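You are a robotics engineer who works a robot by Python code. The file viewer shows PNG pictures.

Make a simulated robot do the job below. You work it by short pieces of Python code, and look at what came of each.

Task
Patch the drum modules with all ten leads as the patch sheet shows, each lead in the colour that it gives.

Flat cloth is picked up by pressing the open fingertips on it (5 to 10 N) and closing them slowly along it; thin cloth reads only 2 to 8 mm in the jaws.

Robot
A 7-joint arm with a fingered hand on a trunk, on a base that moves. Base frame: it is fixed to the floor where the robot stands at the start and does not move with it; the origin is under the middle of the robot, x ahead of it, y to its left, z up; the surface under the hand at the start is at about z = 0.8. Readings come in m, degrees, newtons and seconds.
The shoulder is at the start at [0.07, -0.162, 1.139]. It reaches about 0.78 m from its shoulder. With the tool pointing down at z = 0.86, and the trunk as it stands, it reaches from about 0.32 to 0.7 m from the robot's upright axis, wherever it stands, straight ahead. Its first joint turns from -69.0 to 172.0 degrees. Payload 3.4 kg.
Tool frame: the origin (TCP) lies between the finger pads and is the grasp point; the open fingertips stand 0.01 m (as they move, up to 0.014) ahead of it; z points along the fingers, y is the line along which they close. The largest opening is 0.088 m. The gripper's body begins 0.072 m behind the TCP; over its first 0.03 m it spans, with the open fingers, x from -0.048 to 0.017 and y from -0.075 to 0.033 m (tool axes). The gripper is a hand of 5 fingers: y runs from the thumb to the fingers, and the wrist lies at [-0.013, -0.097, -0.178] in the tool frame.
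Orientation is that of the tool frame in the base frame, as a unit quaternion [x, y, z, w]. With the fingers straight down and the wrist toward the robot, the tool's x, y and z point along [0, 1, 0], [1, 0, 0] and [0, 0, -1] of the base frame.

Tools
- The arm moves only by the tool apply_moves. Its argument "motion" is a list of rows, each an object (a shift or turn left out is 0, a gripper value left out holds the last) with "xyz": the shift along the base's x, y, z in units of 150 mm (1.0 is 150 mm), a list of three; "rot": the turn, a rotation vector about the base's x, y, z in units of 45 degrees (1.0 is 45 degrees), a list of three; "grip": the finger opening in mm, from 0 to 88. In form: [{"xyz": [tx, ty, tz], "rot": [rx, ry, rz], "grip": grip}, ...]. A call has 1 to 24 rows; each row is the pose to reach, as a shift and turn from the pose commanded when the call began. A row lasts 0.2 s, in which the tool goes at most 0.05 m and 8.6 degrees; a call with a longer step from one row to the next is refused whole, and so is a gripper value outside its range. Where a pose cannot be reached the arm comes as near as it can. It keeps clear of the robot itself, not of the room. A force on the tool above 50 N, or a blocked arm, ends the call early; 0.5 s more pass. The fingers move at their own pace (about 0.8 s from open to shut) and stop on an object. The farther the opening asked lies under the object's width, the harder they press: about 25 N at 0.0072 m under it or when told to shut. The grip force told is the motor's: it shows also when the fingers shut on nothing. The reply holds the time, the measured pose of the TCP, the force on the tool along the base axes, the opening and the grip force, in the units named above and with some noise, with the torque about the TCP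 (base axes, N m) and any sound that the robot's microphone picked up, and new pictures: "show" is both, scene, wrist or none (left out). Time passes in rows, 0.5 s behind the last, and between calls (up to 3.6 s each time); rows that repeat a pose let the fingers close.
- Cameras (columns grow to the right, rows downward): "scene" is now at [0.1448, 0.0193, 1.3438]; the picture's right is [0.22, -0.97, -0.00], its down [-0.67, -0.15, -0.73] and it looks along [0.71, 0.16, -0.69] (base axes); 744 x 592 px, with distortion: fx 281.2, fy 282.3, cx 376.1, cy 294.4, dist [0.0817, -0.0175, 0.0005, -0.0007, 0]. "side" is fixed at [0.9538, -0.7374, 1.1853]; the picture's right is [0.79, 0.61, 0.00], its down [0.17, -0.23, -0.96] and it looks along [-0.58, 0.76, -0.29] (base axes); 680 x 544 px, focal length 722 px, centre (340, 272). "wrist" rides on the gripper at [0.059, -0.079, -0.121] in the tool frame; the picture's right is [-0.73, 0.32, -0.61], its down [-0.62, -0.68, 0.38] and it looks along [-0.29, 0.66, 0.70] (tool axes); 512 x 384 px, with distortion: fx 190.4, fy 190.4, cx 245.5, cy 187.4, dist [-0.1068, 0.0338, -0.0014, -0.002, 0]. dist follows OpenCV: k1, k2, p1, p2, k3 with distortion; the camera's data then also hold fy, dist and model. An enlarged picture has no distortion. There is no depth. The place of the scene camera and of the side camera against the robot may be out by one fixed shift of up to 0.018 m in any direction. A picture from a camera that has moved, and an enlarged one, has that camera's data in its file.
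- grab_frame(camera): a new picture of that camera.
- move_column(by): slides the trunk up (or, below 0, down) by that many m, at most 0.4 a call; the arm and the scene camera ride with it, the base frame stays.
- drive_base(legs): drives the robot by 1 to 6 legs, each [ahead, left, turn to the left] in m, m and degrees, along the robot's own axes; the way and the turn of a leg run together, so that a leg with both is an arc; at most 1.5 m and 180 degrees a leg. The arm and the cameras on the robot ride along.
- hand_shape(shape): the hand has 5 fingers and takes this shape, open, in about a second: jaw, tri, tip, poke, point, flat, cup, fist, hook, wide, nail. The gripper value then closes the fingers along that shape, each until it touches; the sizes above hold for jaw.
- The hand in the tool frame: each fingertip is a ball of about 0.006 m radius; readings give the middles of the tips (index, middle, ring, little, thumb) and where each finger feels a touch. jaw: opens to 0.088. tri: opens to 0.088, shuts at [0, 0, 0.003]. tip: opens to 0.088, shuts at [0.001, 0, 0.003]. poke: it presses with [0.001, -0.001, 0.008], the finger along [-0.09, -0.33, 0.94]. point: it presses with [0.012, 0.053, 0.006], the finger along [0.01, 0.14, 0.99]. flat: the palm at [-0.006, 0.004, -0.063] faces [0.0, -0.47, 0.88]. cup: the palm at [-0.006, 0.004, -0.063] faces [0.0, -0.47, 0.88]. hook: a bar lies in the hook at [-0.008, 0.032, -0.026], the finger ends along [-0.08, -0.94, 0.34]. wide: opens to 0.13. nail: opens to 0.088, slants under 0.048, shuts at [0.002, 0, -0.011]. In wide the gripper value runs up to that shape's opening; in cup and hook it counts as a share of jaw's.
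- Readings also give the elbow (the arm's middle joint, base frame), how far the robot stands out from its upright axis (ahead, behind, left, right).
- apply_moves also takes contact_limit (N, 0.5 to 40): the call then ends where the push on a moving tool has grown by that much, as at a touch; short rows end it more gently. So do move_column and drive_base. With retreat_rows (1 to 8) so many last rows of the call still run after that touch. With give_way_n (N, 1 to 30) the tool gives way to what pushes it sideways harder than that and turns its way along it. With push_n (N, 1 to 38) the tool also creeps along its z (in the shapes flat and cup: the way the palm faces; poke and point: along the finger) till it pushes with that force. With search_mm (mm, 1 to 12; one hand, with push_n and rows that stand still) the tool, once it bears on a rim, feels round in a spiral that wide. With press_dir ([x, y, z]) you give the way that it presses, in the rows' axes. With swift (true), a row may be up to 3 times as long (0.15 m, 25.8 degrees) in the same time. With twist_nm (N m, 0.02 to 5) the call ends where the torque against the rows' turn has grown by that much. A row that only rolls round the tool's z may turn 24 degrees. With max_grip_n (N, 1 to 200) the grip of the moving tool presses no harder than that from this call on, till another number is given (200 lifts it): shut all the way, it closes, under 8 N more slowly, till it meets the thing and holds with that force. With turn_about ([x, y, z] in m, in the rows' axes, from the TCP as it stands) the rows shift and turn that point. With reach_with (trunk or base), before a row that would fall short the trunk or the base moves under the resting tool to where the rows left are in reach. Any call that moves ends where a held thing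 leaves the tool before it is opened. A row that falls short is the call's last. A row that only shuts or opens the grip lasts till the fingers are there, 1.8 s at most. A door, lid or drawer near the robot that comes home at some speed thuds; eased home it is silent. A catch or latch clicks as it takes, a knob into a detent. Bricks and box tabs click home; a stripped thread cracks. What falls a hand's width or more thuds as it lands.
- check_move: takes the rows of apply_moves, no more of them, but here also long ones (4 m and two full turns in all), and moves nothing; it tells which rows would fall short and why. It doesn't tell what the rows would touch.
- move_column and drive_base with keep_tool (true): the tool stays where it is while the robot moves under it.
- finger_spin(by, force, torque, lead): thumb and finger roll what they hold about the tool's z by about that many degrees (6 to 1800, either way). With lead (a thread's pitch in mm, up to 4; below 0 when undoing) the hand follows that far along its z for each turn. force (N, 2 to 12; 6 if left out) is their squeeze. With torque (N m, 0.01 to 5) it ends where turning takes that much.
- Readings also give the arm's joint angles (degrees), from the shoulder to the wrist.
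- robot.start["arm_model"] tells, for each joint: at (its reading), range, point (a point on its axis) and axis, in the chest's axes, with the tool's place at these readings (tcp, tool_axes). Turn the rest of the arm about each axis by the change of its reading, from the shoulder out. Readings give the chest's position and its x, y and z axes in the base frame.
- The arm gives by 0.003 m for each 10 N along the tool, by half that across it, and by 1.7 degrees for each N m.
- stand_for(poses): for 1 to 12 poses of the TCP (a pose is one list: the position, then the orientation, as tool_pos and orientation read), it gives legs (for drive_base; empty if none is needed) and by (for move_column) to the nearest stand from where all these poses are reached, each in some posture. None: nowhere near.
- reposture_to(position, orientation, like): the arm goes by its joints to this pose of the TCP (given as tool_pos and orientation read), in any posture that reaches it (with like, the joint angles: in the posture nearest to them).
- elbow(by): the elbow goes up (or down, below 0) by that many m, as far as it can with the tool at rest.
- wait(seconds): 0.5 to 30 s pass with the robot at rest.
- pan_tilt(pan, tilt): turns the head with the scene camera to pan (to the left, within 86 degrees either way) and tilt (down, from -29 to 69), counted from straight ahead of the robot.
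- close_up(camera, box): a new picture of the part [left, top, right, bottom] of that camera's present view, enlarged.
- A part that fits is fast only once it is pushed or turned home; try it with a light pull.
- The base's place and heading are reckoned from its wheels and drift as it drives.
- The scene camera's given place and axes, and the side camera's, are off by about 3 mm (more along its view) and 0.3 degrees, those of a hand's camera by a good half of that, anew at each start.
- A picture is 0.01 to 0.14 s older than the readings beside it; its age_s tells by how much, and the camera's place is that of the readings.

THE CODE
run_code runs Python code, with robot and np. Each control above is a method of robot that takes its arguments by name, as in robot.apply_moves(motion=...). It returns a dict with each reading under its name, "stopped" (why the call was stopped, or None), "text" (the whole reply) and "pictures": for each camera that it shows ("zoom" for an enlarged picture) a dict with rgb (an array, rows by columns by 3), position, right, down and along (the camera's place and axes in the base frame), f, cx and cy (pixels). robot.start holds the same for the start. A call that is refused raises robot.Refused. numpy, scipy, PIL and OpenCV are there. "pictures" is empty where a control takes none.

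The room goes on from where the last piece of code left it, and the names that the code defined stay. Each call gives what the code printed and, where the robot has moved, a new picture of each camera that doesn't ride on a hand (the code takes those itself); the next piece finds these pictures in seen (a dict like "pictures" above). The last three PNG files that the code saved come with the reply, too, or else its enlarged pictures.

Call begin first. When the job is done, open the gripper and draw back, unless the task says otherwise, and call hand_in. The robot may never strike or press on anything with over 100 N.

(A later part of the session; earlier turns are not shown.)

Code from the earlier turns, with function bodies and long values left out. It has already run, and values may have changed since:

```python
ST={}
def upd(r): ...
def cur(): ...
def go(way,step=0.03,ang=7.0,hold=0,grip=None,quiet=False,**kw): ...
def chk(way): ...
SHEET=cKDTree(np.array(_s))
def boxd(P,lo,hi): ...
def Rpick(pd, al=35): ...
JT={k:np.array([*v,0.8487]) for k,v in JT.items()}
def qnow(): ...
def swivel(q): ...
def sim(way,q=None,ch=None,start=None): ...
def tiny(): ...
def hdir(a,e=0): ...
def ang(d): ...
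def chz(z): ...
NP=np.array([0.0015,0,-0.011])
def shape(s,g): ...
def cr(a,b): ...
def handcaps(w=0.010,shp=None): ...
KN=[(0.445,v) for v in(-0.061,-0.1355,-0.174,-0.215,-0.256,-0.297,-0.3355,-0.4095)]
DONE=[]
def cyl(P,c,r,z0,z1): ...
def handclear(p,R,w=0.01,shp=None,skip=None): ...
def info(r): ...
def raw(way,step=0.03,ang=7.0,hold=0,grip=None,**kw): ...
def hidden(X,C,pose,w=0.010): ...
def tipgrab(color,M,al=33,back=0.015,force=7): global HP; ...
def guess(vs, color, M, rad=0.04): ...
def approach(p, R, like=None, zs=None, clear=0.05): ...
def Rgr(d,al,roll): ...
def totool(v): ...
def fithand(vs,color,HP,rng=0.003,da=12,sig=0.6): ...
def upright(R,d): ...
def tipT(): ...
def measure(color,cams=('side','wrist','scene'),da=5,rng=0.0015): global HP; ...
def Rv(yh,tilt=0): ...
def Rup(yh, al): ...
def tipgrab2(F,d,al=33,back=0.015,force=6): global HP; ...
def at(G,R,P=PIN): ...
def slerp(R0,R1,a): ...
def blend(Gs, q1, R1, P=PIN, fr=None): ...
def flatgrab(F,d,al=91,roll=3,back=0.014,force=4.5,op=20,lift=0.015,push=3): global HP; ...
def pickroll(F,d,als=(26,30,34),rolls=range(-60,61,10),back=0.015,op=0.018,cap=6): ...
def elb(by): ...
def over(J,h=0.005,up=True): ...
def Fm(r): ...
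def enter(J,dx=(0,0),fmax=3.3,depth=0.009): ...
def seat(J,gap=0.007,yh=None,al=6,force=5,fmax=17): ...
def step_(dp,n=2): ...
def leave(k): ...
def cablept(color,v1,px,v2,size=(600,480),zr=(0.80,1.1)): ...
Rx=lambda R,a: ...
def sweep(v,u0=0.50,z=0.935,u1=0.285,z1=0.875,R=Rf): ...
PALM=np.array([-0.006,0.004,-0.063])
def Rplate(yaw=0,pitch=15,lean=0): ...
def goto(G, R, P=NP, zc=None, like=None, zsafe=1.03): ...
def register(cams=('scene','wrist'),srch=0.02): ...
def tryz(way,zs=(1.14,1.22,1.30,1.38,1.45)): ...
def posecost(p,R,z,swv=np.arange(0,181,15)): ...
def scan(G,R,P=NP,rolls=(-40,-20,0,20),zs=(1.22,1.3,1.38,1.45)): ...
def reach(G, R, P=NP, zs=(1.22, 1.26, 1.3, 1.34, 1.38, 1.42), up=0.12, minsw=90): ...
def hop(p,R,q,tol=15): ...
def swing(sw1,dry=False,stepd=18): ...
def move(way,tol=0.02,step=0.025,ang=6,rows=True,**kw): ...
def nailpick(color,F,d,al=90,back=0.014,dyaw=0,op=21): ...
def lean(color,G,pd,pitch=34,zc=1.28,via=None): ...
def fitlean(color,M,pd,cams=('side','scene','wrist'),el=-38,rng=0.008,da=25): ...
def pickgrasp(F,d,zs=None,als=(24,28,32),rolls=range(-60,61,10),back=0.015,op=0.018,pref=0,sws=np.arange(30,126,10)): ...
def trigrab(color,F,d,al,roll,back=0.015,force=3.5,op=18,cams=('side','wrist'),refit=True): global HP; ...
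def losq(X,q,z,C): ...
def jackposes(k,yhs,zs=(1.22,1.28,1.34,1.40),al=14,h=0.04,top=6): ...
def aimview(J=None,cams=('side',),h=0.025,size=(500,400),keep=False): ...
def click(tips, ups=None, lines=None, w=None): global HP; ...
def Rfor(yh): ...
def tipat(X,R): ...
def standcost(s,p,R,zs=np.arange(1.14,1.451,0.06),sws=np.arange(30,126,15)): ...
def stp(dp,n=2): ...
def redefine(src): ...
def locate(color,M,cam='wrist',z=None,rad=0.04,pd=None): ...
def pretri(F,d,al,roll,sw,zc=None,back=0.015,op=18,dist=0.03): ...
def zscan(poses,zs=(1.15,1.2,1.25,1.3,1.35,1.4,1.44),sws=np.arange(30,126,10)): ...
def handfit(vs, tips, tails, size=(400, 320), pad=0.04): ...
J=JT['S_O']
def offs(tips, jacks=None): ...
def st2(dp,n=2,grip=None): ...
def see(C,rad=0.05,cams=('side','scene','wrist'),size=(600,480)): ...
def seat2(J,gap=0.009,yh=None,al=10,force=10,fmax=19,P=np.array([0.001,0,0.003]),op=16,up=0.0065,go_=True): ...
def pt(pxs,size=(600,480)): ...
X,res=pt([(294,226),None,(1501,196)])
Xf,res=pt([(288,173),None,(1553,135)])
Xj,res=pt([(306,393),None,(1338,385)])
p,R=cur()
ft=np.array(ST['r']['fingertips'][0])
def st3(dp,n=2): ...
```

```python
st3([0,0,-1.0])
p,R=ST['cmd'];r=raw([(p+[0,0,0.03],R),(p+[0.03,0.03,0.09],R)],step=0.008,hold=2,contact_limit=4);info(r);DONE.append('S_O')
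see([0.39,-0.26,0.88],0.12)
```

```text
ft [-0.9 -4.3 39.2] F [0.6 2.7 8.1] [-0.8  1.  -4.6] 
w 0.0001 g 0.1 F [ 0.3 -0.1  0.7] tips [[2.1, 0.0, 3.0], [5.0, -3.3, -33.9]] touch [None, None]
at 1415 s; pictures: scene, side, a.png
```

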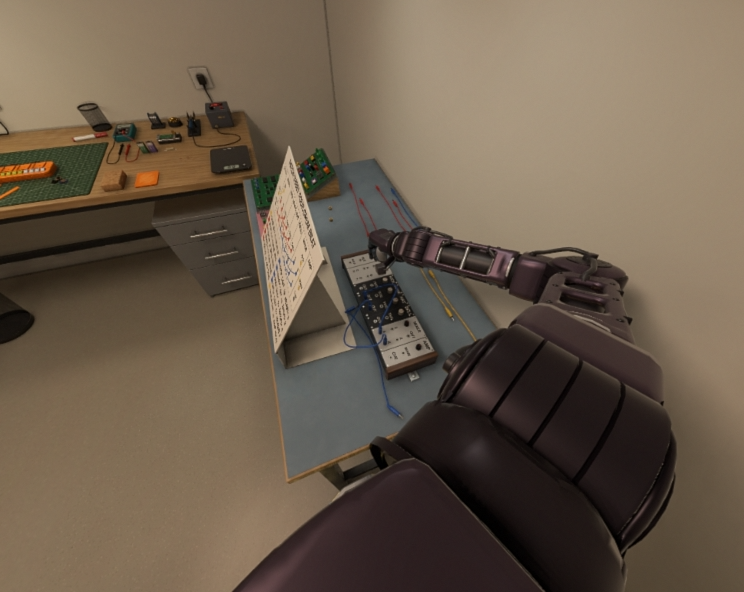

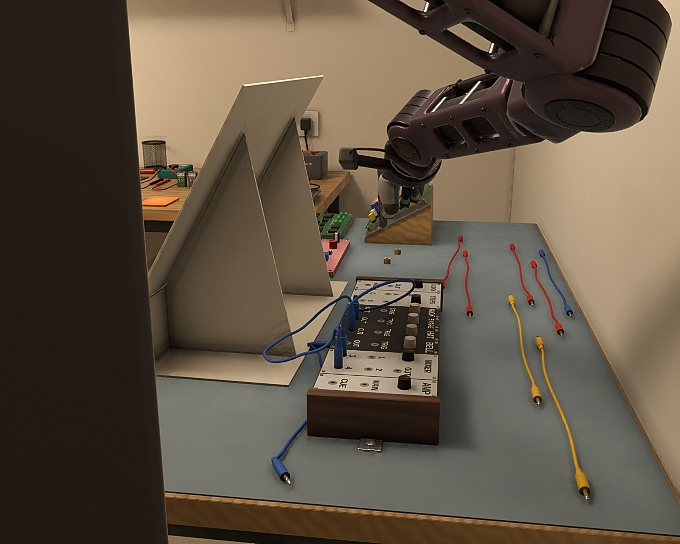

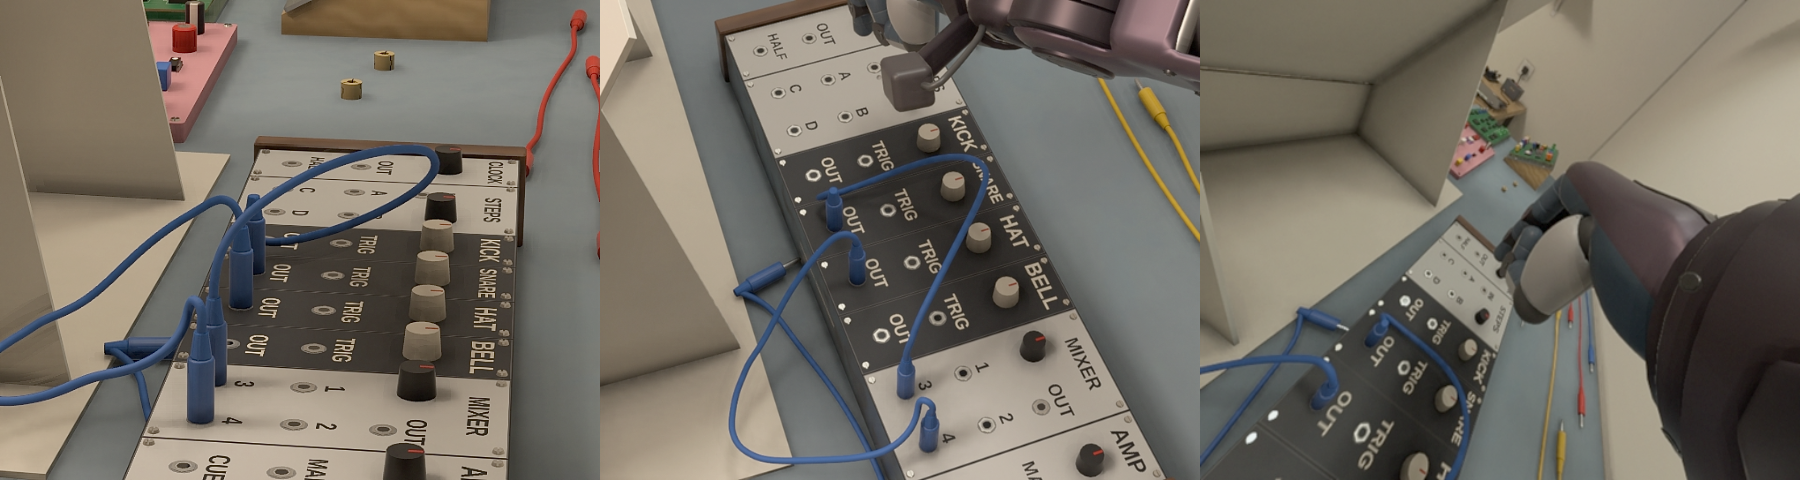

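```python
vs=ST['vs']
for px in [(260,183),(300,168),(340,158),(375,160),(388,175),(378,210),(358,250),(335,290),(315,335)]:
    print(px,cablept('b',vs[1],px,vs[0],zr=(0.85,1.0)))
```

```text
(260, 183) [(array([ 0.3873, -0.1979,  0.8596]), 35), (array([ 0.3796, -0.2208,  0.8895]), 34)]
(300, 168) [(array([ 0.4106, -0.2039,  0.8709]), 27), (array([ 0.401 , -0.229 ,  0.9034]), 31)]
(340, 158) [(array([ 0.4305, -0.2172,  0.8869]), 27), (array([ 0.4221, -0.2364,  0.9119]), 34)]
(375, 160) [(array([ 0.4403, -0.2439,  0.9112]), 109)]
(388, 175) [(array([ 0.441 , -0.2602,  0.9164]), 104)]
(378, 210) [(array([ 0.4311, -0.2716,  0.9034]), 23), (array([ 0.4226, -0.2887,  0.9278]), 28)]
(358, 250) [(array([ 0.4122, -0.2897,  0.8984]), 24), (array([ 0.4032, -0.3085,  0.9268]), 28)]
(335, 290) [(array([ 0.3911, -0.3092,  0.8974]), 27), (array([ 0.385 , -0.323 ,  0.9193]), 29)]
(315, 335) [(array([ 0.3738, -0.3254,  0.8865]), 200), (array([ 0.3693, -0.3362,  0.9047]), 41), (array([ 0.3647, -0.3473,  0.9233]), 27)]
at 1415 s; pictures: none, as the robot has not moved
```

```python
def combway(v,low=0.925,yaw=0,pitch=15,start=0.49):
    return [at([start+0.02,v,0.99],Rplate(yaw,pitch,-5),PALM),at([start,v,low],Rplate(yaw,pitch,-15),PALM),at([0.445,v,low+0.015],Rplate(yaw,pitch,-15),PALM),at([0.40,v,0.965],Rplate(yaw,pitch,-5),PALM),
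            at([0.35,v,0.965],Rplate(yaw,pitch,15),PALM),at([0.322,v,0.945],Rplate(yaw,pitch,35),PALM),at([0.315,v,0.925],Rplate(yaw,pitch,55),PALM)]
print(PALM)
W=combway(-0.285,0.93)
for p,R in W: print(handclear(p,R,0.088,'flat')[:2])
o=zscan(W)
```

```text
[-0.006  0.004 -0.063]
[(94.3, 'knob', [-38, 12, -36]), (96.8, 'wall', [-13, -97, -178])]
[(34.5, 'knob', [-38, 12, -36]), (41.1, 'case', [-40, 16, -68])]
[(39.7, 'knob', [-40, 16, -68]), (53.6, 'H_O', [-38, 12, -36])]
[(44.1, 'H_O', [-38, 12, -36]), (61.3, 'M3', [-12, -30, -100])]
[(43.8, 'H_O', [-38, 13, -42]), (44.8, 'sheet', [0, 50, 3])]
[(17.9, 'sheet', [0, 50, 3]), (37.3, 'H_O', [-39, 14, -52])]
[(12.5, 'sheet', [0, 50, 3]), (27.1, 'H_O', [-39, 14, -49])]
-0.19 1.25 50 [-25, 32, 41, 98, 100, -35, 39] marg 30 arm 0.075
-0.18 1.3 30 [-13, 20, 49, 88, 93, -49, 28] marg 32 arm 0.073
-0.16 1.35 40 [-15, 24, 40, 77, 110, -42, 11] marg 34 arm 0.08
-0.11 1.2 50 [-27, 34, 46, 105, 92, -36, 54] marg 22 arm 0.071
at 1415 s; pictures: none, as the robot has not moved
```

```python
r=upd(robot.hand_shape(shape='flat'));r=raw([ST['cmd']],hold=2);print(np.array(r['fingertips'])*1e3)
FT=np.array(r['fingertips']);FL=np.concatenate([np.linspace(PALM+[t[0]*0.8-PALM[0],0,-0.005],t,12) for t in FT]+[np.linspace(PALM,[-0.013,-0.097,-0.178],10)])
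def flatclear(p,R):
    P=FL@R.T+p;return dict(sheet=round(SHEET.query(P)[0].min()*1e3-13),knob=round(np.min([cyl(P,k,0.0075,0.84,0.862) for k in KN])*1e3-8),case=round(boxd(P,[0.342,-0.444,0.8],[0.482,-0.027,0.853]).min()*1e3-8),plug=round(np.min([cyl(P,JT[k],0.005,0.84,0.883) for k in DONE])*1e3-8))
for p,R in W: print(flatclear(p,R),handclear(p,R,0.0,'tri')[0])
```

```text
[[  9.6  78.9 -17.4]
 [ -8.6  89.1 -15.9]
 [-28.1  82.5 -19.4]
 [-46.2  63.3 -31.2]
 [ 33.3  48.1 -38.8]]
{'sheet': 225, 'knob': 83, 'case': 76, 'plug': 138} (94.3, 'knob', [-38, 12, -36])
{'sheet': 188, 'knob': 25, 'case': 14, 'plug': 102} (34.5, 'knob', [-38, 12, -36])
{'sheet': 146, 'knob': 22, 'case': 29, 'plug': 58} (39.7, 'knob', [-40, 16, -68])
{'sheet': 113, 'knob': 56, 'case': 48, 'plug': 32} (44.1, 'H_O', [-38, 12, -36])
{'sheet': 73, 'knob': 84, 'case': 49, 'plug': 21} (23.7, 'sheet', [7, 9, 3])
{'sheet': 29, 'knob': 91, 'case': 35, 'plug': 15} (6.5, 'sheet', [7, 12, -1])
{'sheet': 7, 'knob': 85, 'case': 24, 'plug': 8} (8.5, 'sheet', [7, 15, -8])
at 1417 s; pictures: scene, side
```

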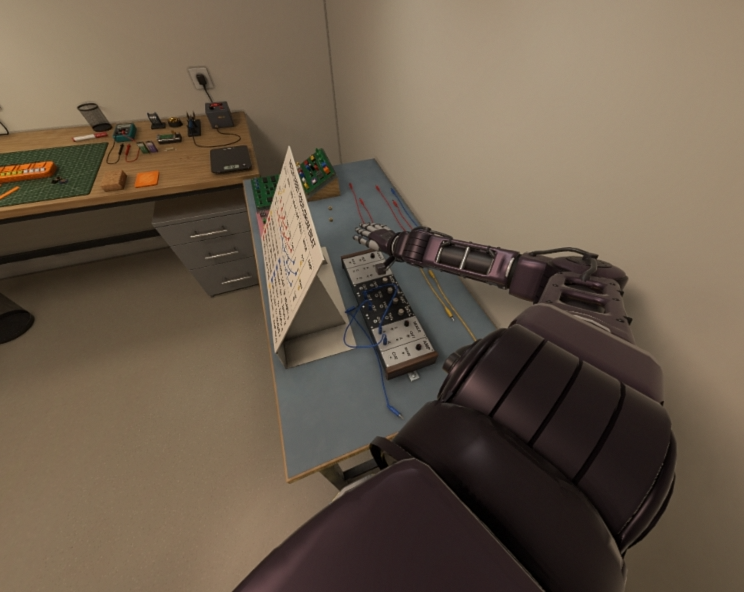

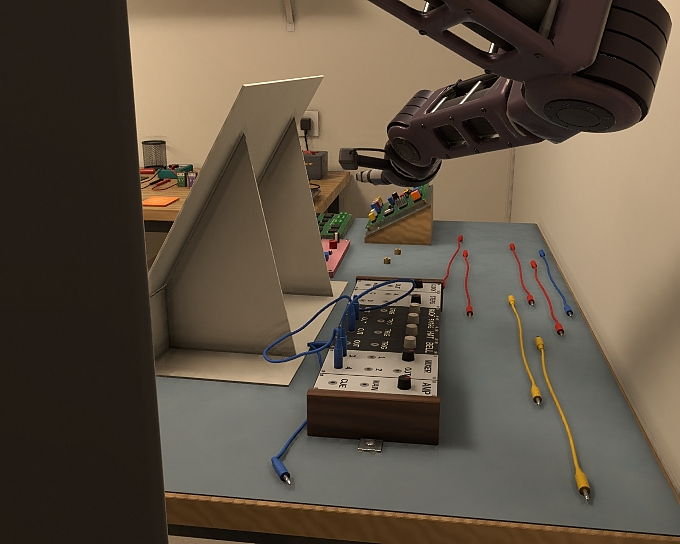

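```python
W=combway(-0.295,0.93)
p,R=ST['cmd'];way=[(p+[0.02,-0.02,0.03],slerp(R,W[0][1],0.3)),at([0.50,-0.27,1.02],W[0][1],PALM),W[0]];print(sim(way))
move(way)
if swivel(qnow())>75: swing(60)
print(sim(W[1:6]))
r=go(W[1:4],step=0.012,ang=4,contact_limit=4)
see([0.39,-0.26,0.91],0.12)
```

```text
{'q': array([-42.,  67.,  -0.,  88.,  62.,  31., 105.]), 'arm': 0.035, 'hand': 0.103, 'marg': 24, 'err': 0.0, 'jump': 4, 'sw': 116}
t=1422 tcp [ 0.4542 -0.2673  0.9932] F [ 0.2 -0.8 -0.3] w 0.0001 g 0.1 elb [ 0.608 -0.62   1.198] q [-43, 66, 1, 89, 62, 31, 104] 
Traceback (most recent call last):
  File "code238", line 4, in <module>
    if swivel(qnow())>75: swing(60)
                          ~~~~~^^^^
  File "code167", line 11, in swing
    else: assert nc[1]>0.025 and nc[3]>0.015 and nc[4]>9 and j<60,(s,nc,j)
                 ^^^^^^^^^^^^^^^^^^^^^^^^^^^^^^^^^^^^^^^^^^^^^^^^
AssertionError: (np.float64(73.69206323809932), (np.float64(0.14408340439687167), np.float64(0.08493775030357514), np.float64(0.08881411993643389), np.float64(0.12284392966288558), np.float64(15.510420043645514)), np.float64(150.35957096390283))
at 1422 s; pictures: scene, side
```

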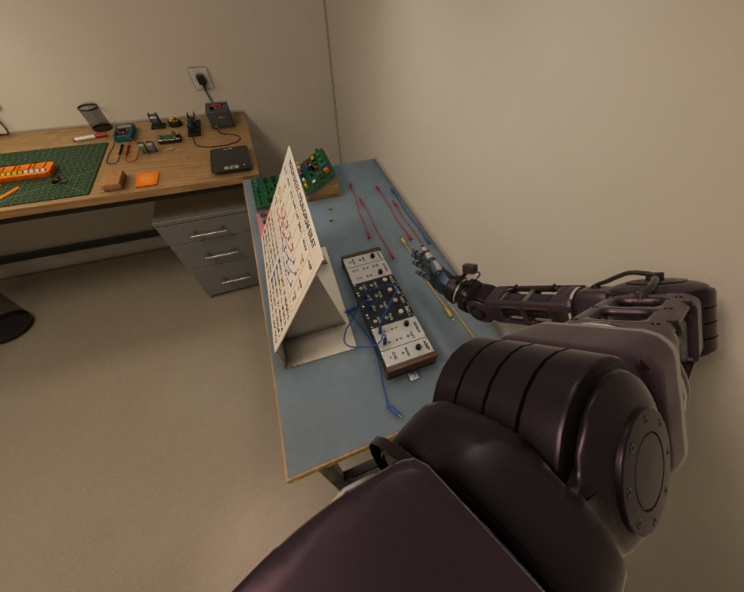

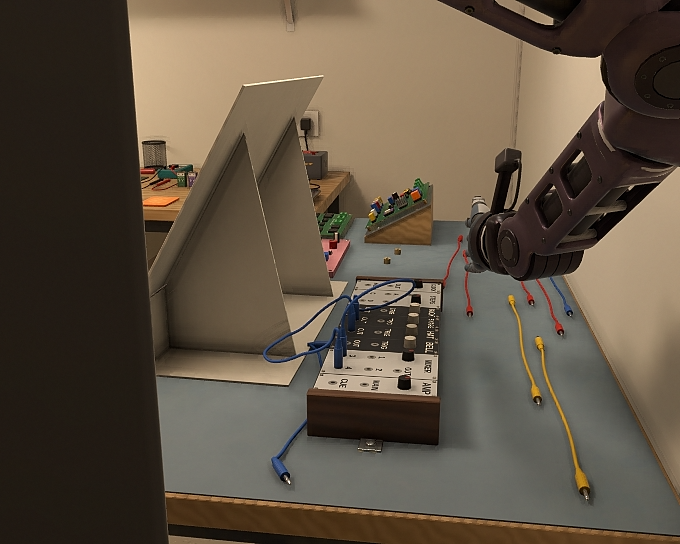

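```python
s=sim(W[1:6]);print(s,chk(W[1:6])[:60])
if s['err']<0.002 and s['arm']>0.02 and s['marg']>5:
    r=go(W[1:4],step=0.012,ang=4,contact_limit=4)
    see([0.39,-0.26,0.91],0.12)
```

```text
{'q': array([-15.,  20.,  10., 104.,  28., -30.,  58.]), 'arm': 0.049, 'hand': 0.038, 'marg': 34, 'err': 0.0, 'jump': 12, 'sw': 36} every row is in reach
fingertips at the last pose, as now be
t=1429 tcp [ 0.3438 -0.2673  0.9688] F [ 0.2  0.3 -0.1] w 0.0001 g 0.1 elb [ 0.546 -0.66   1.097] q [-26, 43, 3, 97, 61, 7, 82]
at 1429 s; pictures: scene, side, a.png
```

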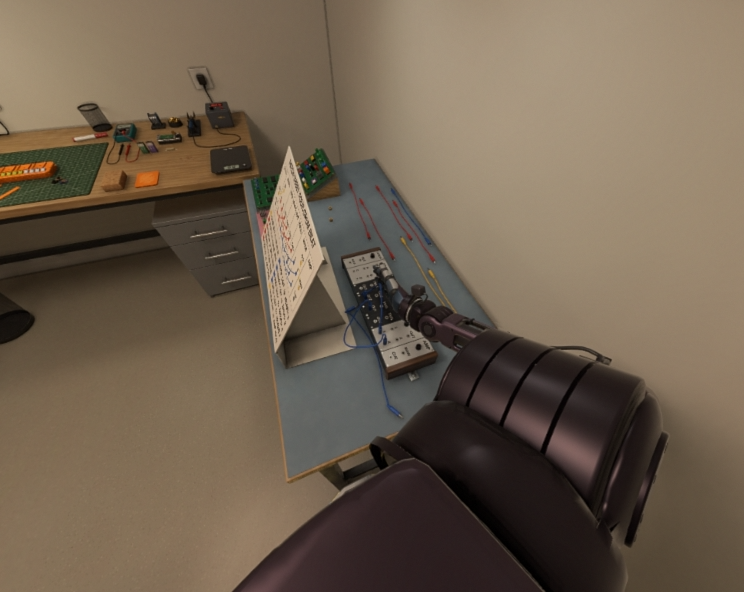

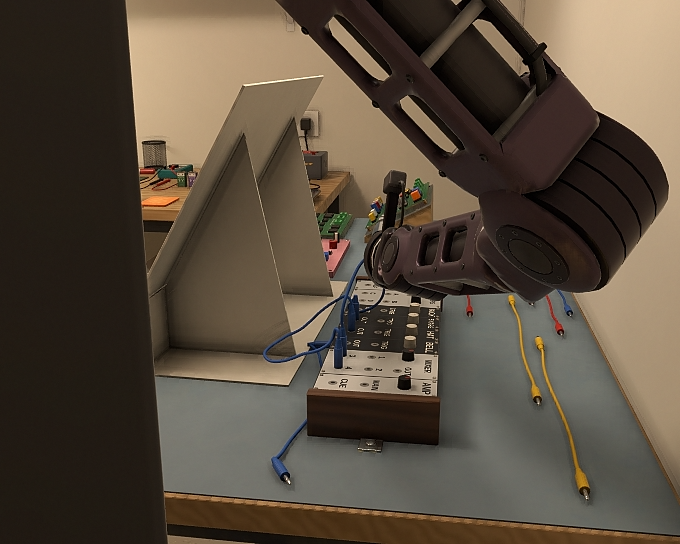

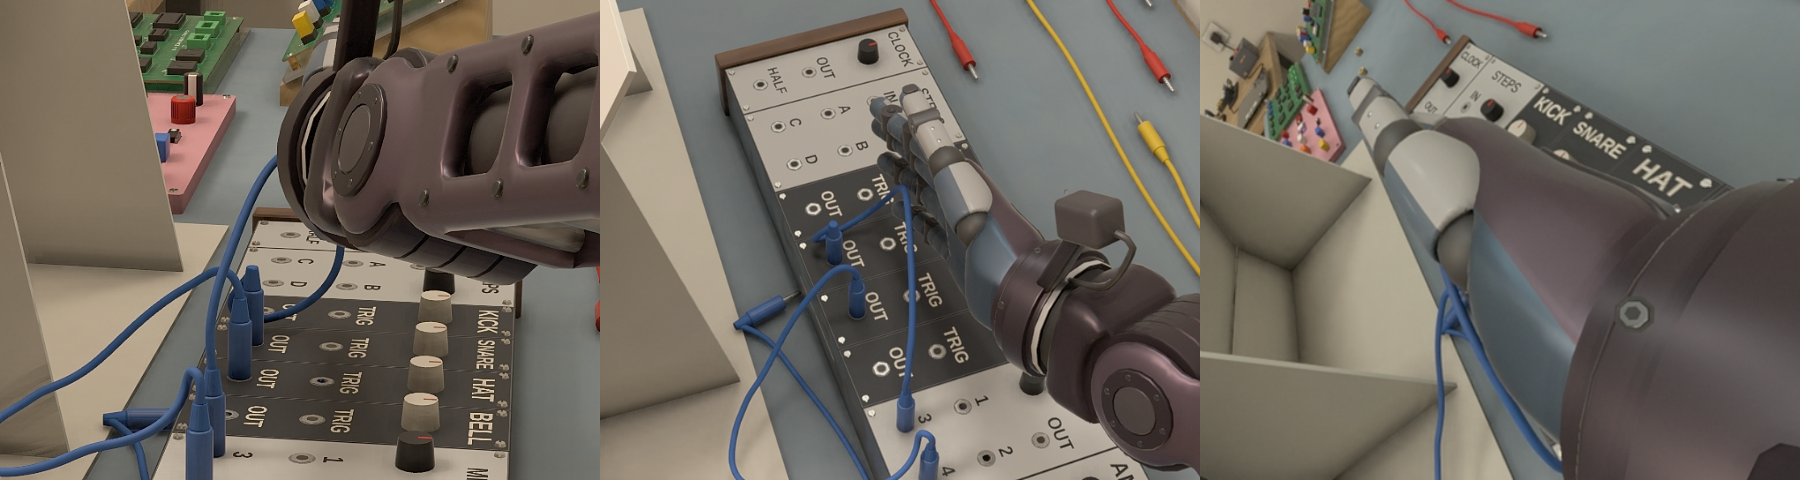

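```python
r=go(W[4:6],step=0.012,ang=4,contact_limit=4,hold=3)
see([0.36,-0.26,0.90],0.11,cams=('side','scene'))
```

```text
t=1433 tcp [ 0.2715 -0.2769  0.912 ] F [-1.3  0.1 -0.5] w 0.0001 g 0.0 elb [ 0.456 -0.672  1.029] q [-16, 22, 9, 104, 25, -29, 62]
at 1433 s; pictures: scene, side, a.png
```

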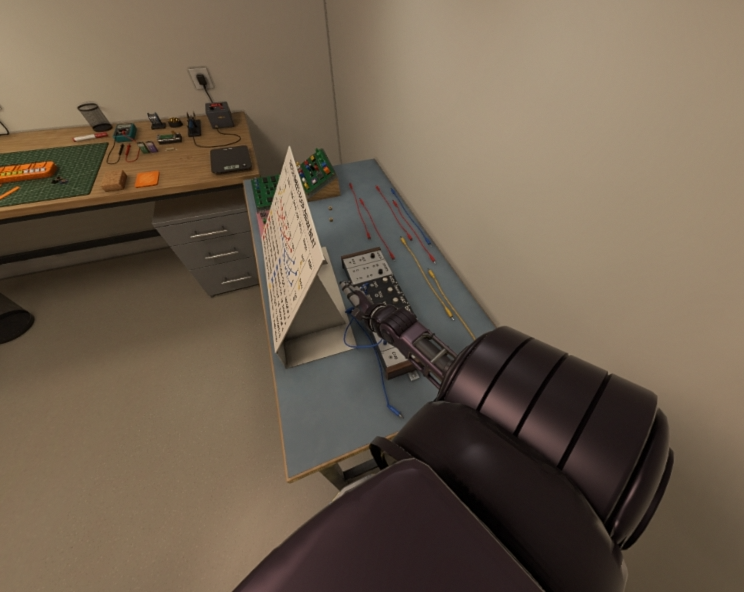

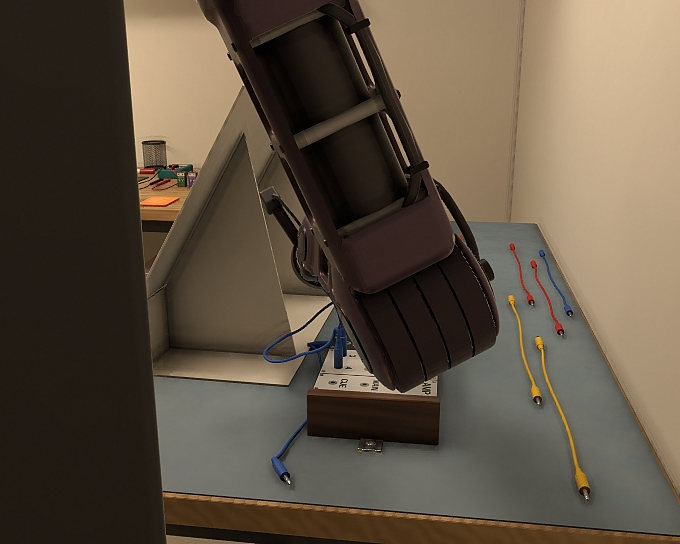

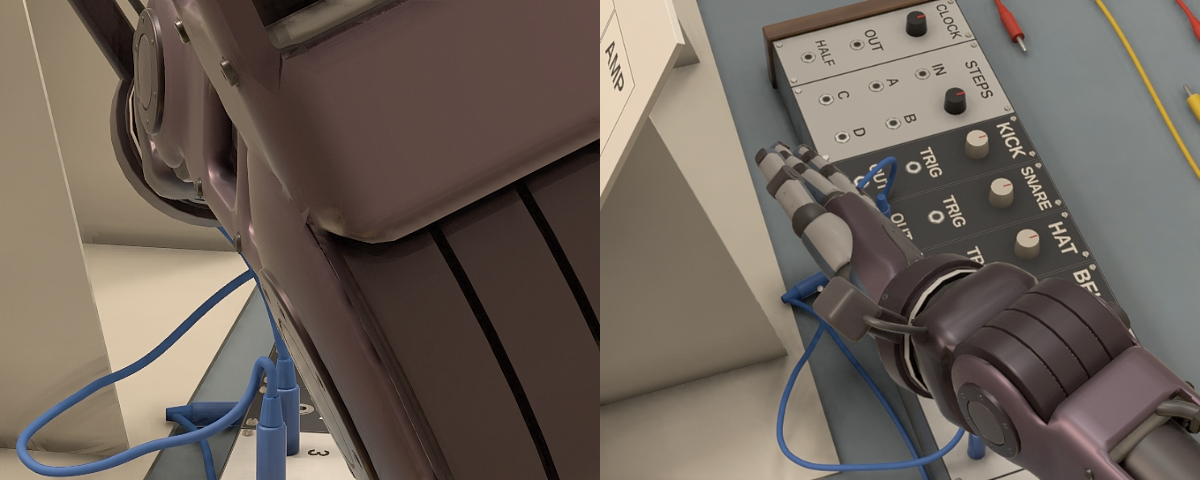

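```python
way=[at([0.345,-0.295,0.975],Rplate(0,15,25),PALM),at([0.43,-0.295,1.04],Rplate(0,20,5),PALM)];print(sim(way))
r=go(way,step=0.015,ang=4,contact_limit=3,hold=3)
see([0.37,-0.26,0.89],0.11,cams=('side','scene'))
```

```text
{'q': array([-31.,  39.,  26., 111.,  63., -23.,  76.]), 'arm': 0.093, 'hand': 0.071, 'marg': 33, 'err': 0.0, 'jump': 8, 'sw': 63}
t=1440 tcp [ 0.3721 -0.2705  1.0335] F [-0.5  0.7 -0.2] w 0.0001 g 0.0 elb [ 0.547 -0.688  1.094] q [-30, 38, 27, 112, 63, -24, 75]
at 1441 s; pictures: scene, side, a.png
```

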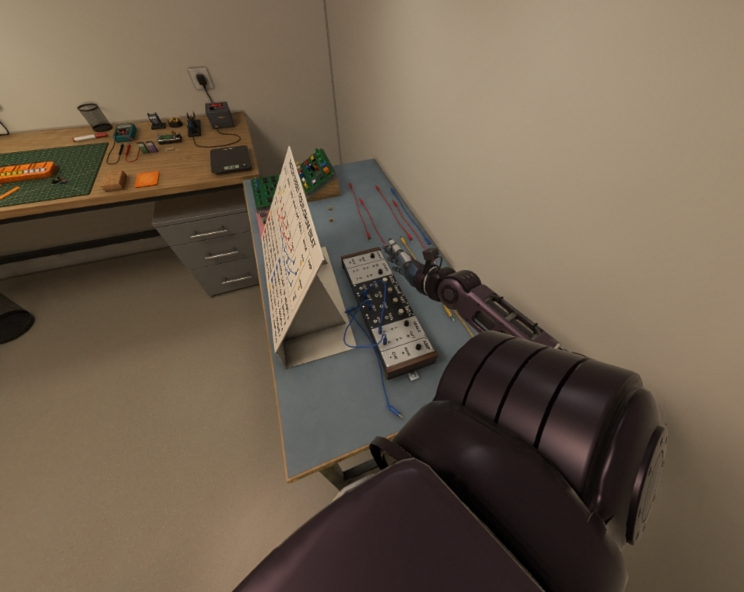

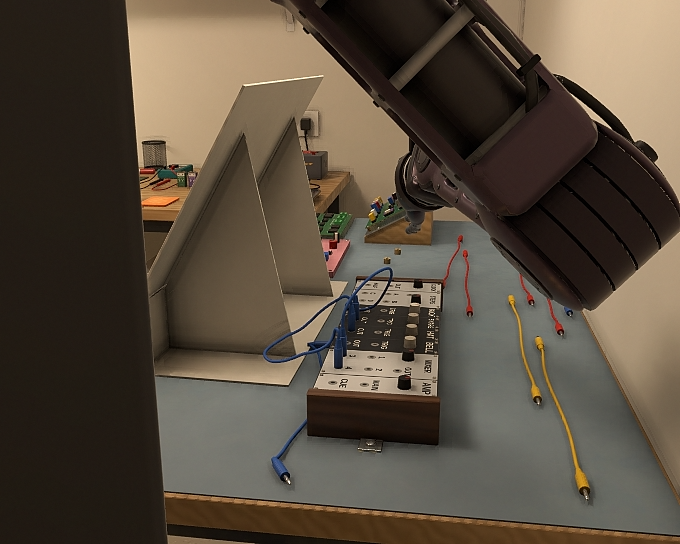

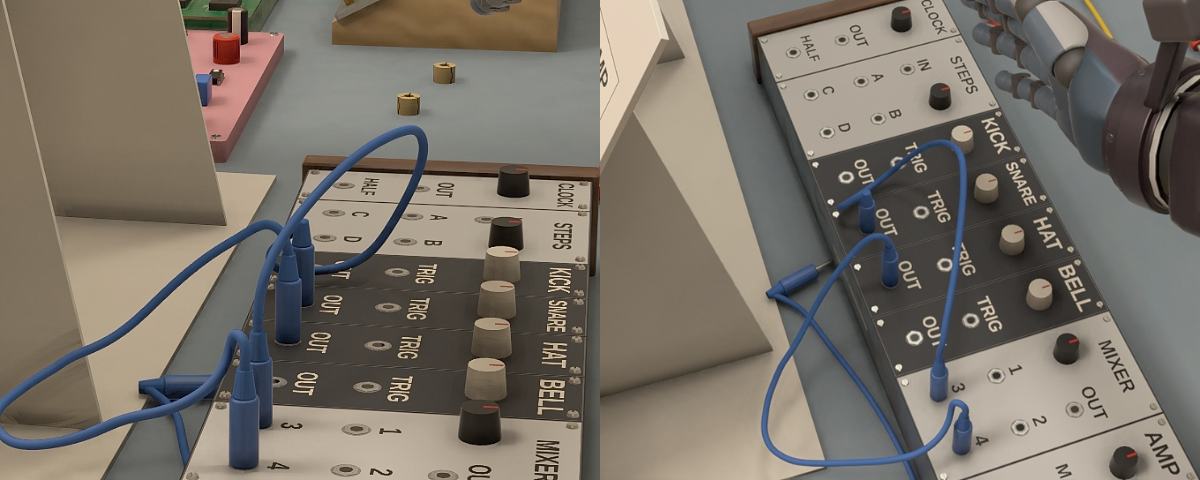

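```python
vs=ST['vs']
for px in [(240,207),(270,186),(300,162),(330,145),(355,148),(363,180),(358,240),(347,310)]:
    print(px,cablept('b',vs[1],px,vs[0],zr=(0.85,1.0)))
```

```text
(240, 207) [(array([ 0.3538, -0.1966,  0.8514]), 23), (array([ 0.3518, -0.2044,  0.8615]), 91), (array([ 0.348 , -0.2188,  0.8805]), 33), (array([ 0.3349, -0.2682,  0.9455]), 51)]
(270, 186) [(array([ 0.3751, -0.1904,  0.855 ]), 33), (array([ 0.367 , -0.2171,  0.8895]), 37)]
(300, 162) [(array([ 0.3946, -0.1902,  0.8693]), 31), (array([ 0.3838, -0.2217,  0.909 ]), 37)]
(330, 145) [(array([ 0.4075, -0.2065,  0.8975]), 36), (array([ 0.4   , -0.2259,  0.9217]), 32)]
(355, 148) [(array([ 0.4117, -0.2341,  0.9236]), 95)]
(363, 180) [(array([ 0.4112, -0.2487,  0.9128]), 37), (array([ 0.4045, -0.2644,  0.9338]), 30)]
(358, 240) [(array([ 0.3993, -0.2731,  0.894 ]), 25), (array([ 0.3888, -0.2978,  0.9301]), 31)]
(347, 310) [(array([ 0.3754, -0.3186,  0.9015]), 289)]
at 1441 s; pictures: none, as the robot has not moved
```

```python
def Rcab(hz,el,t,k=1.0):
    z=hdir(hz,-el);y0=hdir(hz-90);y=cr(z,t);y/=np.linalg.norm(y)
    if y@y0<0: y=-y
    y=k*y+(1-k)*y0;y/=np.linalg.norm(y);return np.c_[cr(y,z),y,z]
G=np.array([0.402,-0.197,0.883]);t=np.array([0.37,-0.47,0.8]);CP=np.array([0,0,0.002])
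path=[G,[0.385,-0.175,0.895],[0.355,-0.172,0.897],[0.325,-0.19,0.89],[0.31,-0.205,0.875]]
for hz in (180,200,220):
    for el in (45,55):
        R=Rcab(hz,el,t,0.8);Wc=[at(g,R,CP) for g in path]
        print(hz,el,'t',(t@R).round(2),min([handclear(p,R,0.024 if i==0 else 0.005,'tri')[0] for i,(p,R) in enumerate(Wc)]),end=' ');o=zscan([Wc[0],Wc[-1]],zs=(1.31,));print()
```

```text
180 45 t [ 0.55 -0.1  -0.83] (4.5, 'S_O', [3, -26, -41]) 
180 55 t [ 0.48 -0.11 -0.87] (6.8, 'S_O', [3, -26, -41]) 
200 45 t [ 0.7  -0.12 -0.7 ] (1.1, 'S_O', [3, -26, -41]) 
200 55 t [ 0.63 -0.12 -0.76] (7.2, 'S_O', [3, -26, -41]) 
220 45 t [ 0.82 -0.13 -0.55] (9.7, 'S_O', [3, -26, -41]) 
220 55 t [ 0.75 -0.13 -0.64] (14.0, 'S_O', [3, -26, -41])
at 1441 s; pictures: none, as the robot has not moved
```

```python
for hz,el,k in [(200,55,0.8),(220,55,0.8),(220,55,0.4),(240,55,0.5),(220,65,0.5)]:
    R=Rcab(hz,el,t,k);Wc=[at(g,R,CP) for g in path]
    print(hz,el,k,'t',(t@R).round(2),min([handclear(p,R,0.024 if i==0 else 0.005,'tri')[0] for i,(p,R) in enumerate(Wc)]));o=zscan([Wc[0],Wc[-1]],zs=(1.12,1.2,1.28))
```

```text
200 55 0.8 t [ 0.63 -0.12 -0.76] (7.2, 'S_O', [3, -26, -41])
220 55 0.8 t [ 0.75 -0.13 -0.64] (14.0, 'S_O', [3, -26, -41])
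220 55 0.4 t [ 0.65 -0.4  -0.64] (16.1, 'S_O', [3, -26, -41])
240 55 0.5 t [ 0.79 -0.3  -0.53] (15.7, 'S_O', [7, 18, 3])
220 65 0.5 t [ 0.6  -0.34 -0.72] (16.8, 'S_O', [7, 18, 3])
at 1441 s; pictures: none, as the robot has not moved
```

```python
R=Rup(132,8)
path=[[0.45,-0.215,0.99],[0.445,-0.212,0.878],[0.425,-0.205,0.872],[0.395,-0.187,0.861],[0.365,-0.182,0.861],[0.33,-0.186,0.861],[0.318,-0.197,0.861]]
Wc=[at(g,R,CP) for g in path]
for p,R_ in Wc: print(handclear(p,R_,0.002,'tri')[:2])
o=zscan(Wc,zs=(1.22,1.31))
```

```text
[(116.9, 'wall', [-13, -97, -178]), (119.7, 'knob', [-8, 9, 3])]
[(8.0, 'knob', [0, -10, 3]), (22.6, 'case', [-8, 9, 3])]
[(4.1, 'knob', [0, -10, 3]), (16.6, 'case', [-8, 9, 3])]
[(5.6, 'case', [-8, 9, 3]), (24.0, 'S_O', [7, 9, 3])]
[(5.6, 'case', [-8, 9, 3]), (12.4, 'S_O', [0, -19, -14])]
[(9.3, 'case', [0, -10, 3]), (12.8, 'S_O', [1, -21, -24])]
[(18.3, 'case', [0, -10, 3]), (19.8, 'S_O', [3, -26, -41])]
-0.11 1.31 90 [13, 75, -23, 73, 109, -50, -40] marg 30 arm 0.07
-0.08 1.22 110 [-32, 97, 12, 80, 132, -44, -41] marg 32 arm 0.061
at 1441 s; pictures: none, as the robot has not moved
```

```python
shape('tri',2)
approach(*at([0.47,-0.215,1.02],R,CP),like=[13,75,-23,73,109,-50,-40])
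print(sim(Wc));move(Wc[:1])
r=go(Wc[1:4],step=0.008,contact_limit=3,hold=1)
see([0.38,-0.21,0.885],0.07,cams=('side','scene'))
```

```text
by planner
t=1450 tcp [ 0.4704 -0.2154  1.0211] F [ 0.5 -0.4 -0.1] w 0.0023 g 0.1 elb [ 0.576 -0.526  1.209] q [4, 70, 2, 74, 98, -63, -38] 
{'q': array([ 23.,  43., -20.,  60.,  75., -50., -35.]), 'arm': 0.074, 'hand': 0.049, 'marg': 19, 'err': 0.0, 'jump': 7, 'sw': 59}
t=1451 tcp [ 0.4496 -0.2162  0.9917] F [ 0.3 -0.2  0.3] w 0.0023 g 0.1 elb [ 0.566 -0.527  1.195] q [5, 67, -3, 74, 95, -59, -36] 
t=1458 tcp [ 0.3947 -0.1869  0.8629] F [0.6 0.7 0.1] w 0.0023 g 0.1 elb [ 0.475 -0.482  1.125] q [24, 46, -14, 47, 85, -54, -52]
at 1459 s; pictures: scene, side, a.png
```

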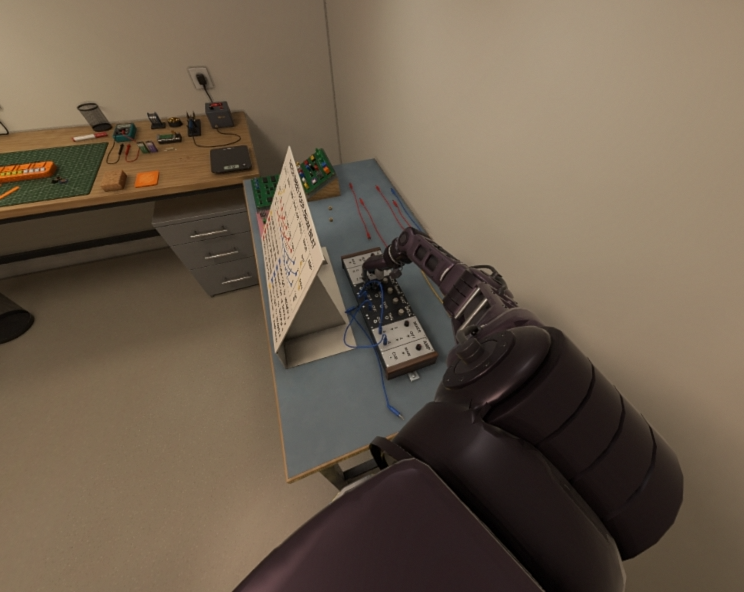

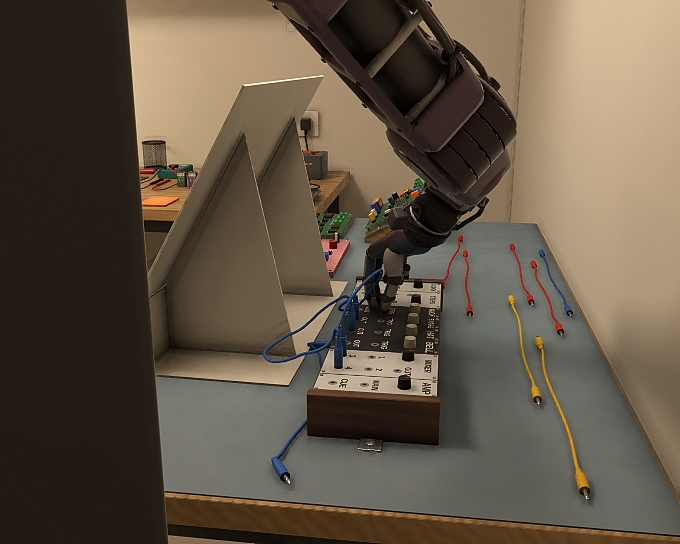

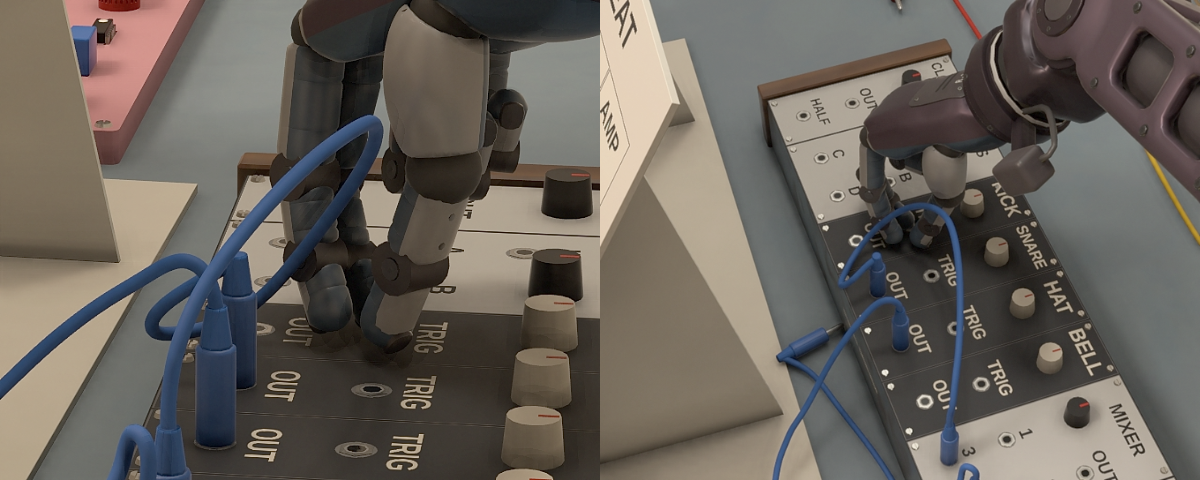

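```python
r=go(Wc[4:],step=0.008,contact_limit=3,hold=1)
see([0.35,-0.23,0.885],0.08,cams=('side','scene'))
```

```text
t=1462 tcp [ 0.3187 -0.1974  0.8618] F [-0.7  1.1  0.7] w 0.0023 g 0.2 elb [ 0.467 -0.49   1.107] q [22, 43, -19, 61, 75, -50, -34]
at 1462 s; pictures: scene, side, a.png
```

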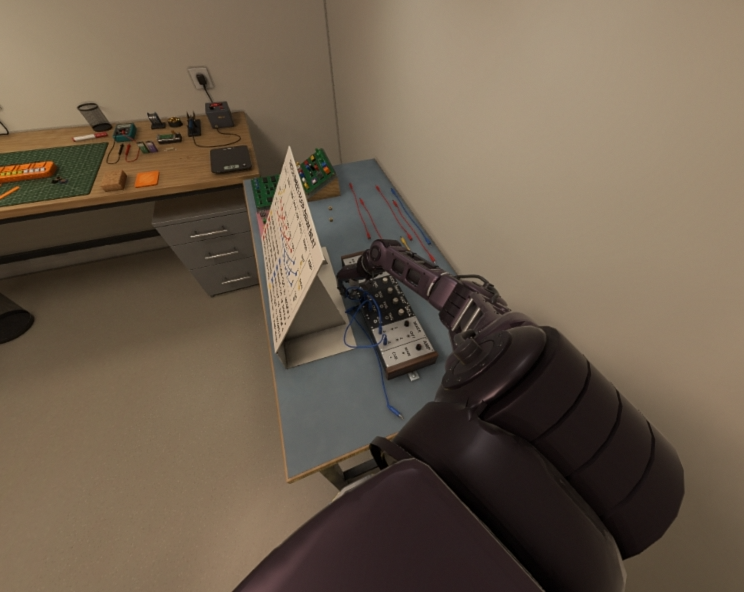

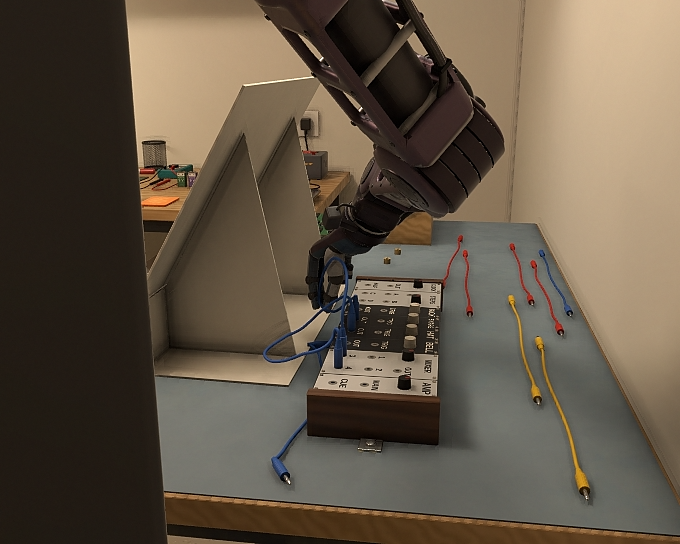

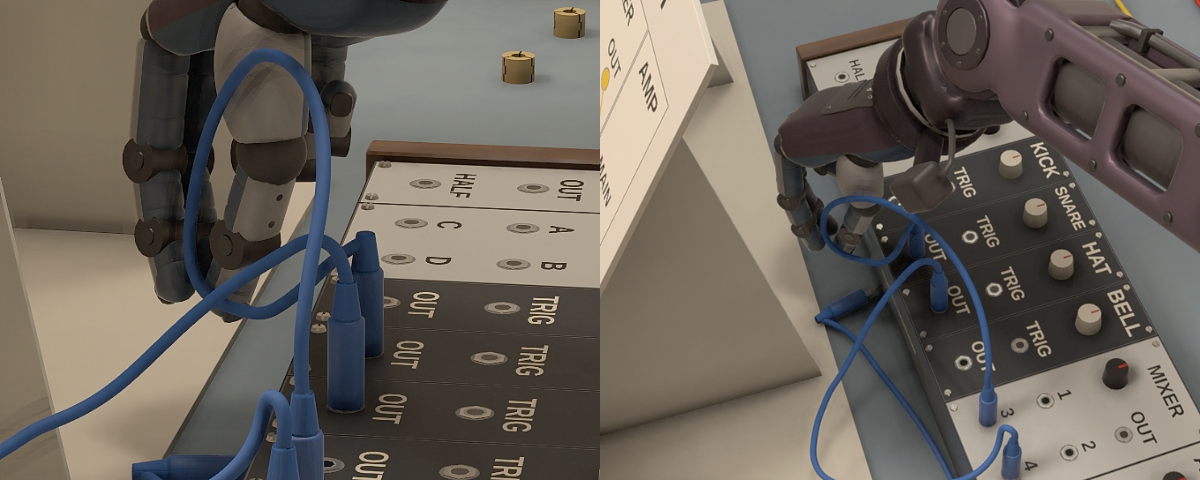

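```python
for g in ([0.322,-0.21,0.862],[0.324,-0.22,0.862],[0.326,-0.228,0.865]): print(handclear(*at(g,R,CP),0.002,'tri')[:2])
r=go([at([0.322,-0.21,0.862],R,CP),at([0.324,-0.218,0.862],R,CP)],step=0.006,contact_limit=3,hold=3)
r=go([at([0.32,-0.185,0.868],R,CP),at([0.335,-0.16,0.91],R,CP),at([0.40,-0.16,0.98],R,CP)],step=0.012,contact_limit=3,hold=3)
see([0.36,-0.26,0.885],0.1,cams=('side','scene'))
```

```text
[(15.6, 'case', [0, -10, 3]), (17.3, 'S_O', [0, -19, -14])]
[(14.1, 'S_O', [-22, -2, -29]), (14.1, 'case', [0, -10, 3])]
[(11.3, 'S_O', [-22, -2, -29]), (14.9, 'case', [0, -10, 3])]
t=1464 tcp [ 0.3249 -0.2177  0.8637] F [-0.4  0.3 -0.7] w 0.0023 g 0.1 elb [ 0.484 -0.506  1.104] q [16, 46, -18, 69, 74, -49, -30] 
t=1472 tcp [ 0.4005 -0.1601  0.9817] F [-0.2 -0.3 -0. ] w 0.0023 g 0.1 elb [ 0.505 -0.467  1.169] q [30, 56, -16, 60, 83, -64, -37]
at 1472 s; pictures: scene, side, a.png
```

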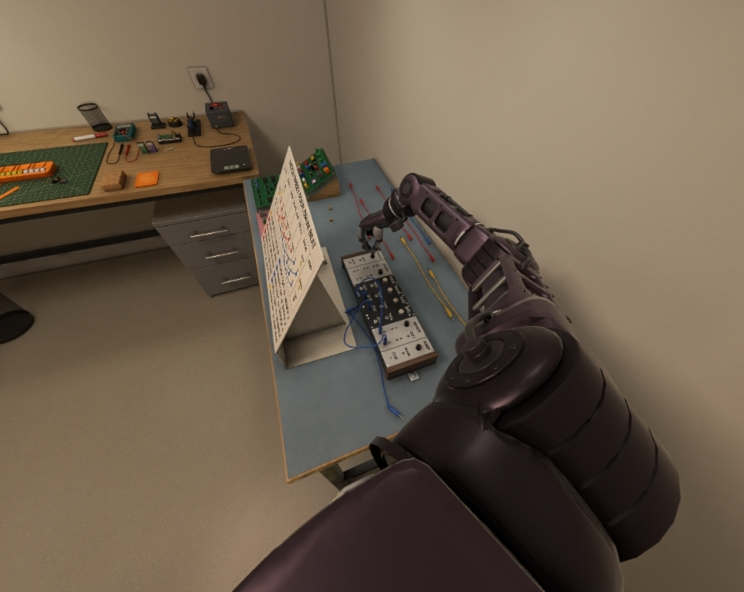

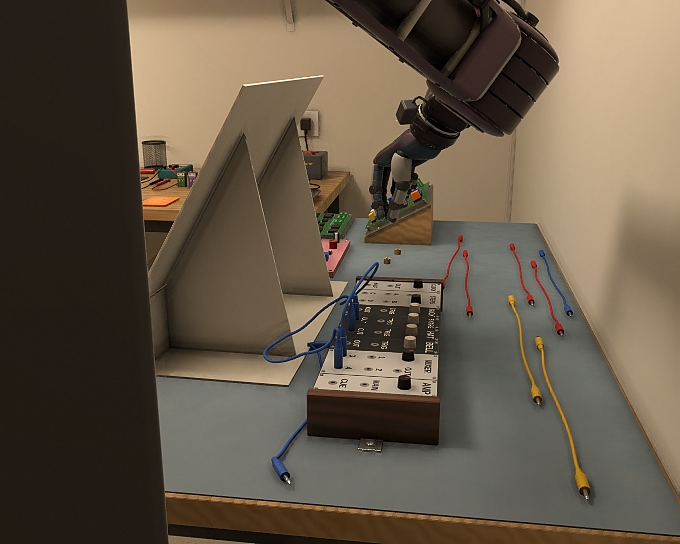

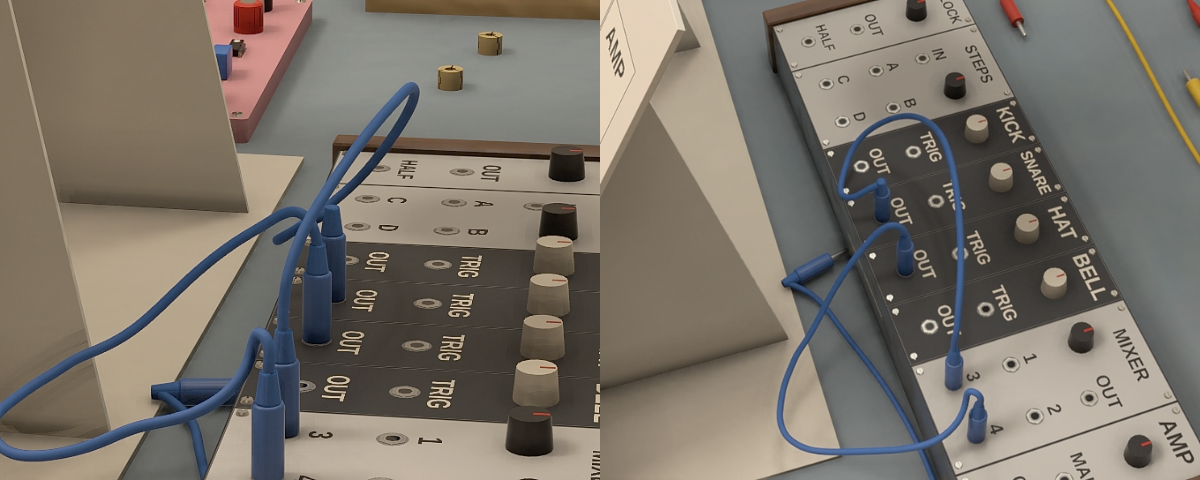

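```python
F,d,e,v=locate('b',np.array([0.332,-0.519,0.807]),'side',pd=-58);G=F-0.014*d
for dy in (-20,0,20):
    R1=Rpick(ang(d)+dy,90);print(dy)
    o=zscan([at(G+[0,0,0.1],R1,NP),at(G,R1,NP),at([0.44,-0.58,0.87],R1,NP)],zs=(1.36,1.44,1.5))
tiny()
```

```text
plug mid [ 0.3322 -0.5187  0.807 ] ang -58.5 err 0.29
-20
2.71 1.5 110 [41, 31, -124, 87, -138, 79, 16] marg 2 arm 0.142
0
2.14 1.5 120 [44, 27, -136, 90, -147, 79, 14] marg 2 arm 0.138
20
11.08 1.5 50 [-15, 32, -48, 93, -24, -78, 126] marg 1 arm 0.163
at 1472 s; pictures: t.png
```

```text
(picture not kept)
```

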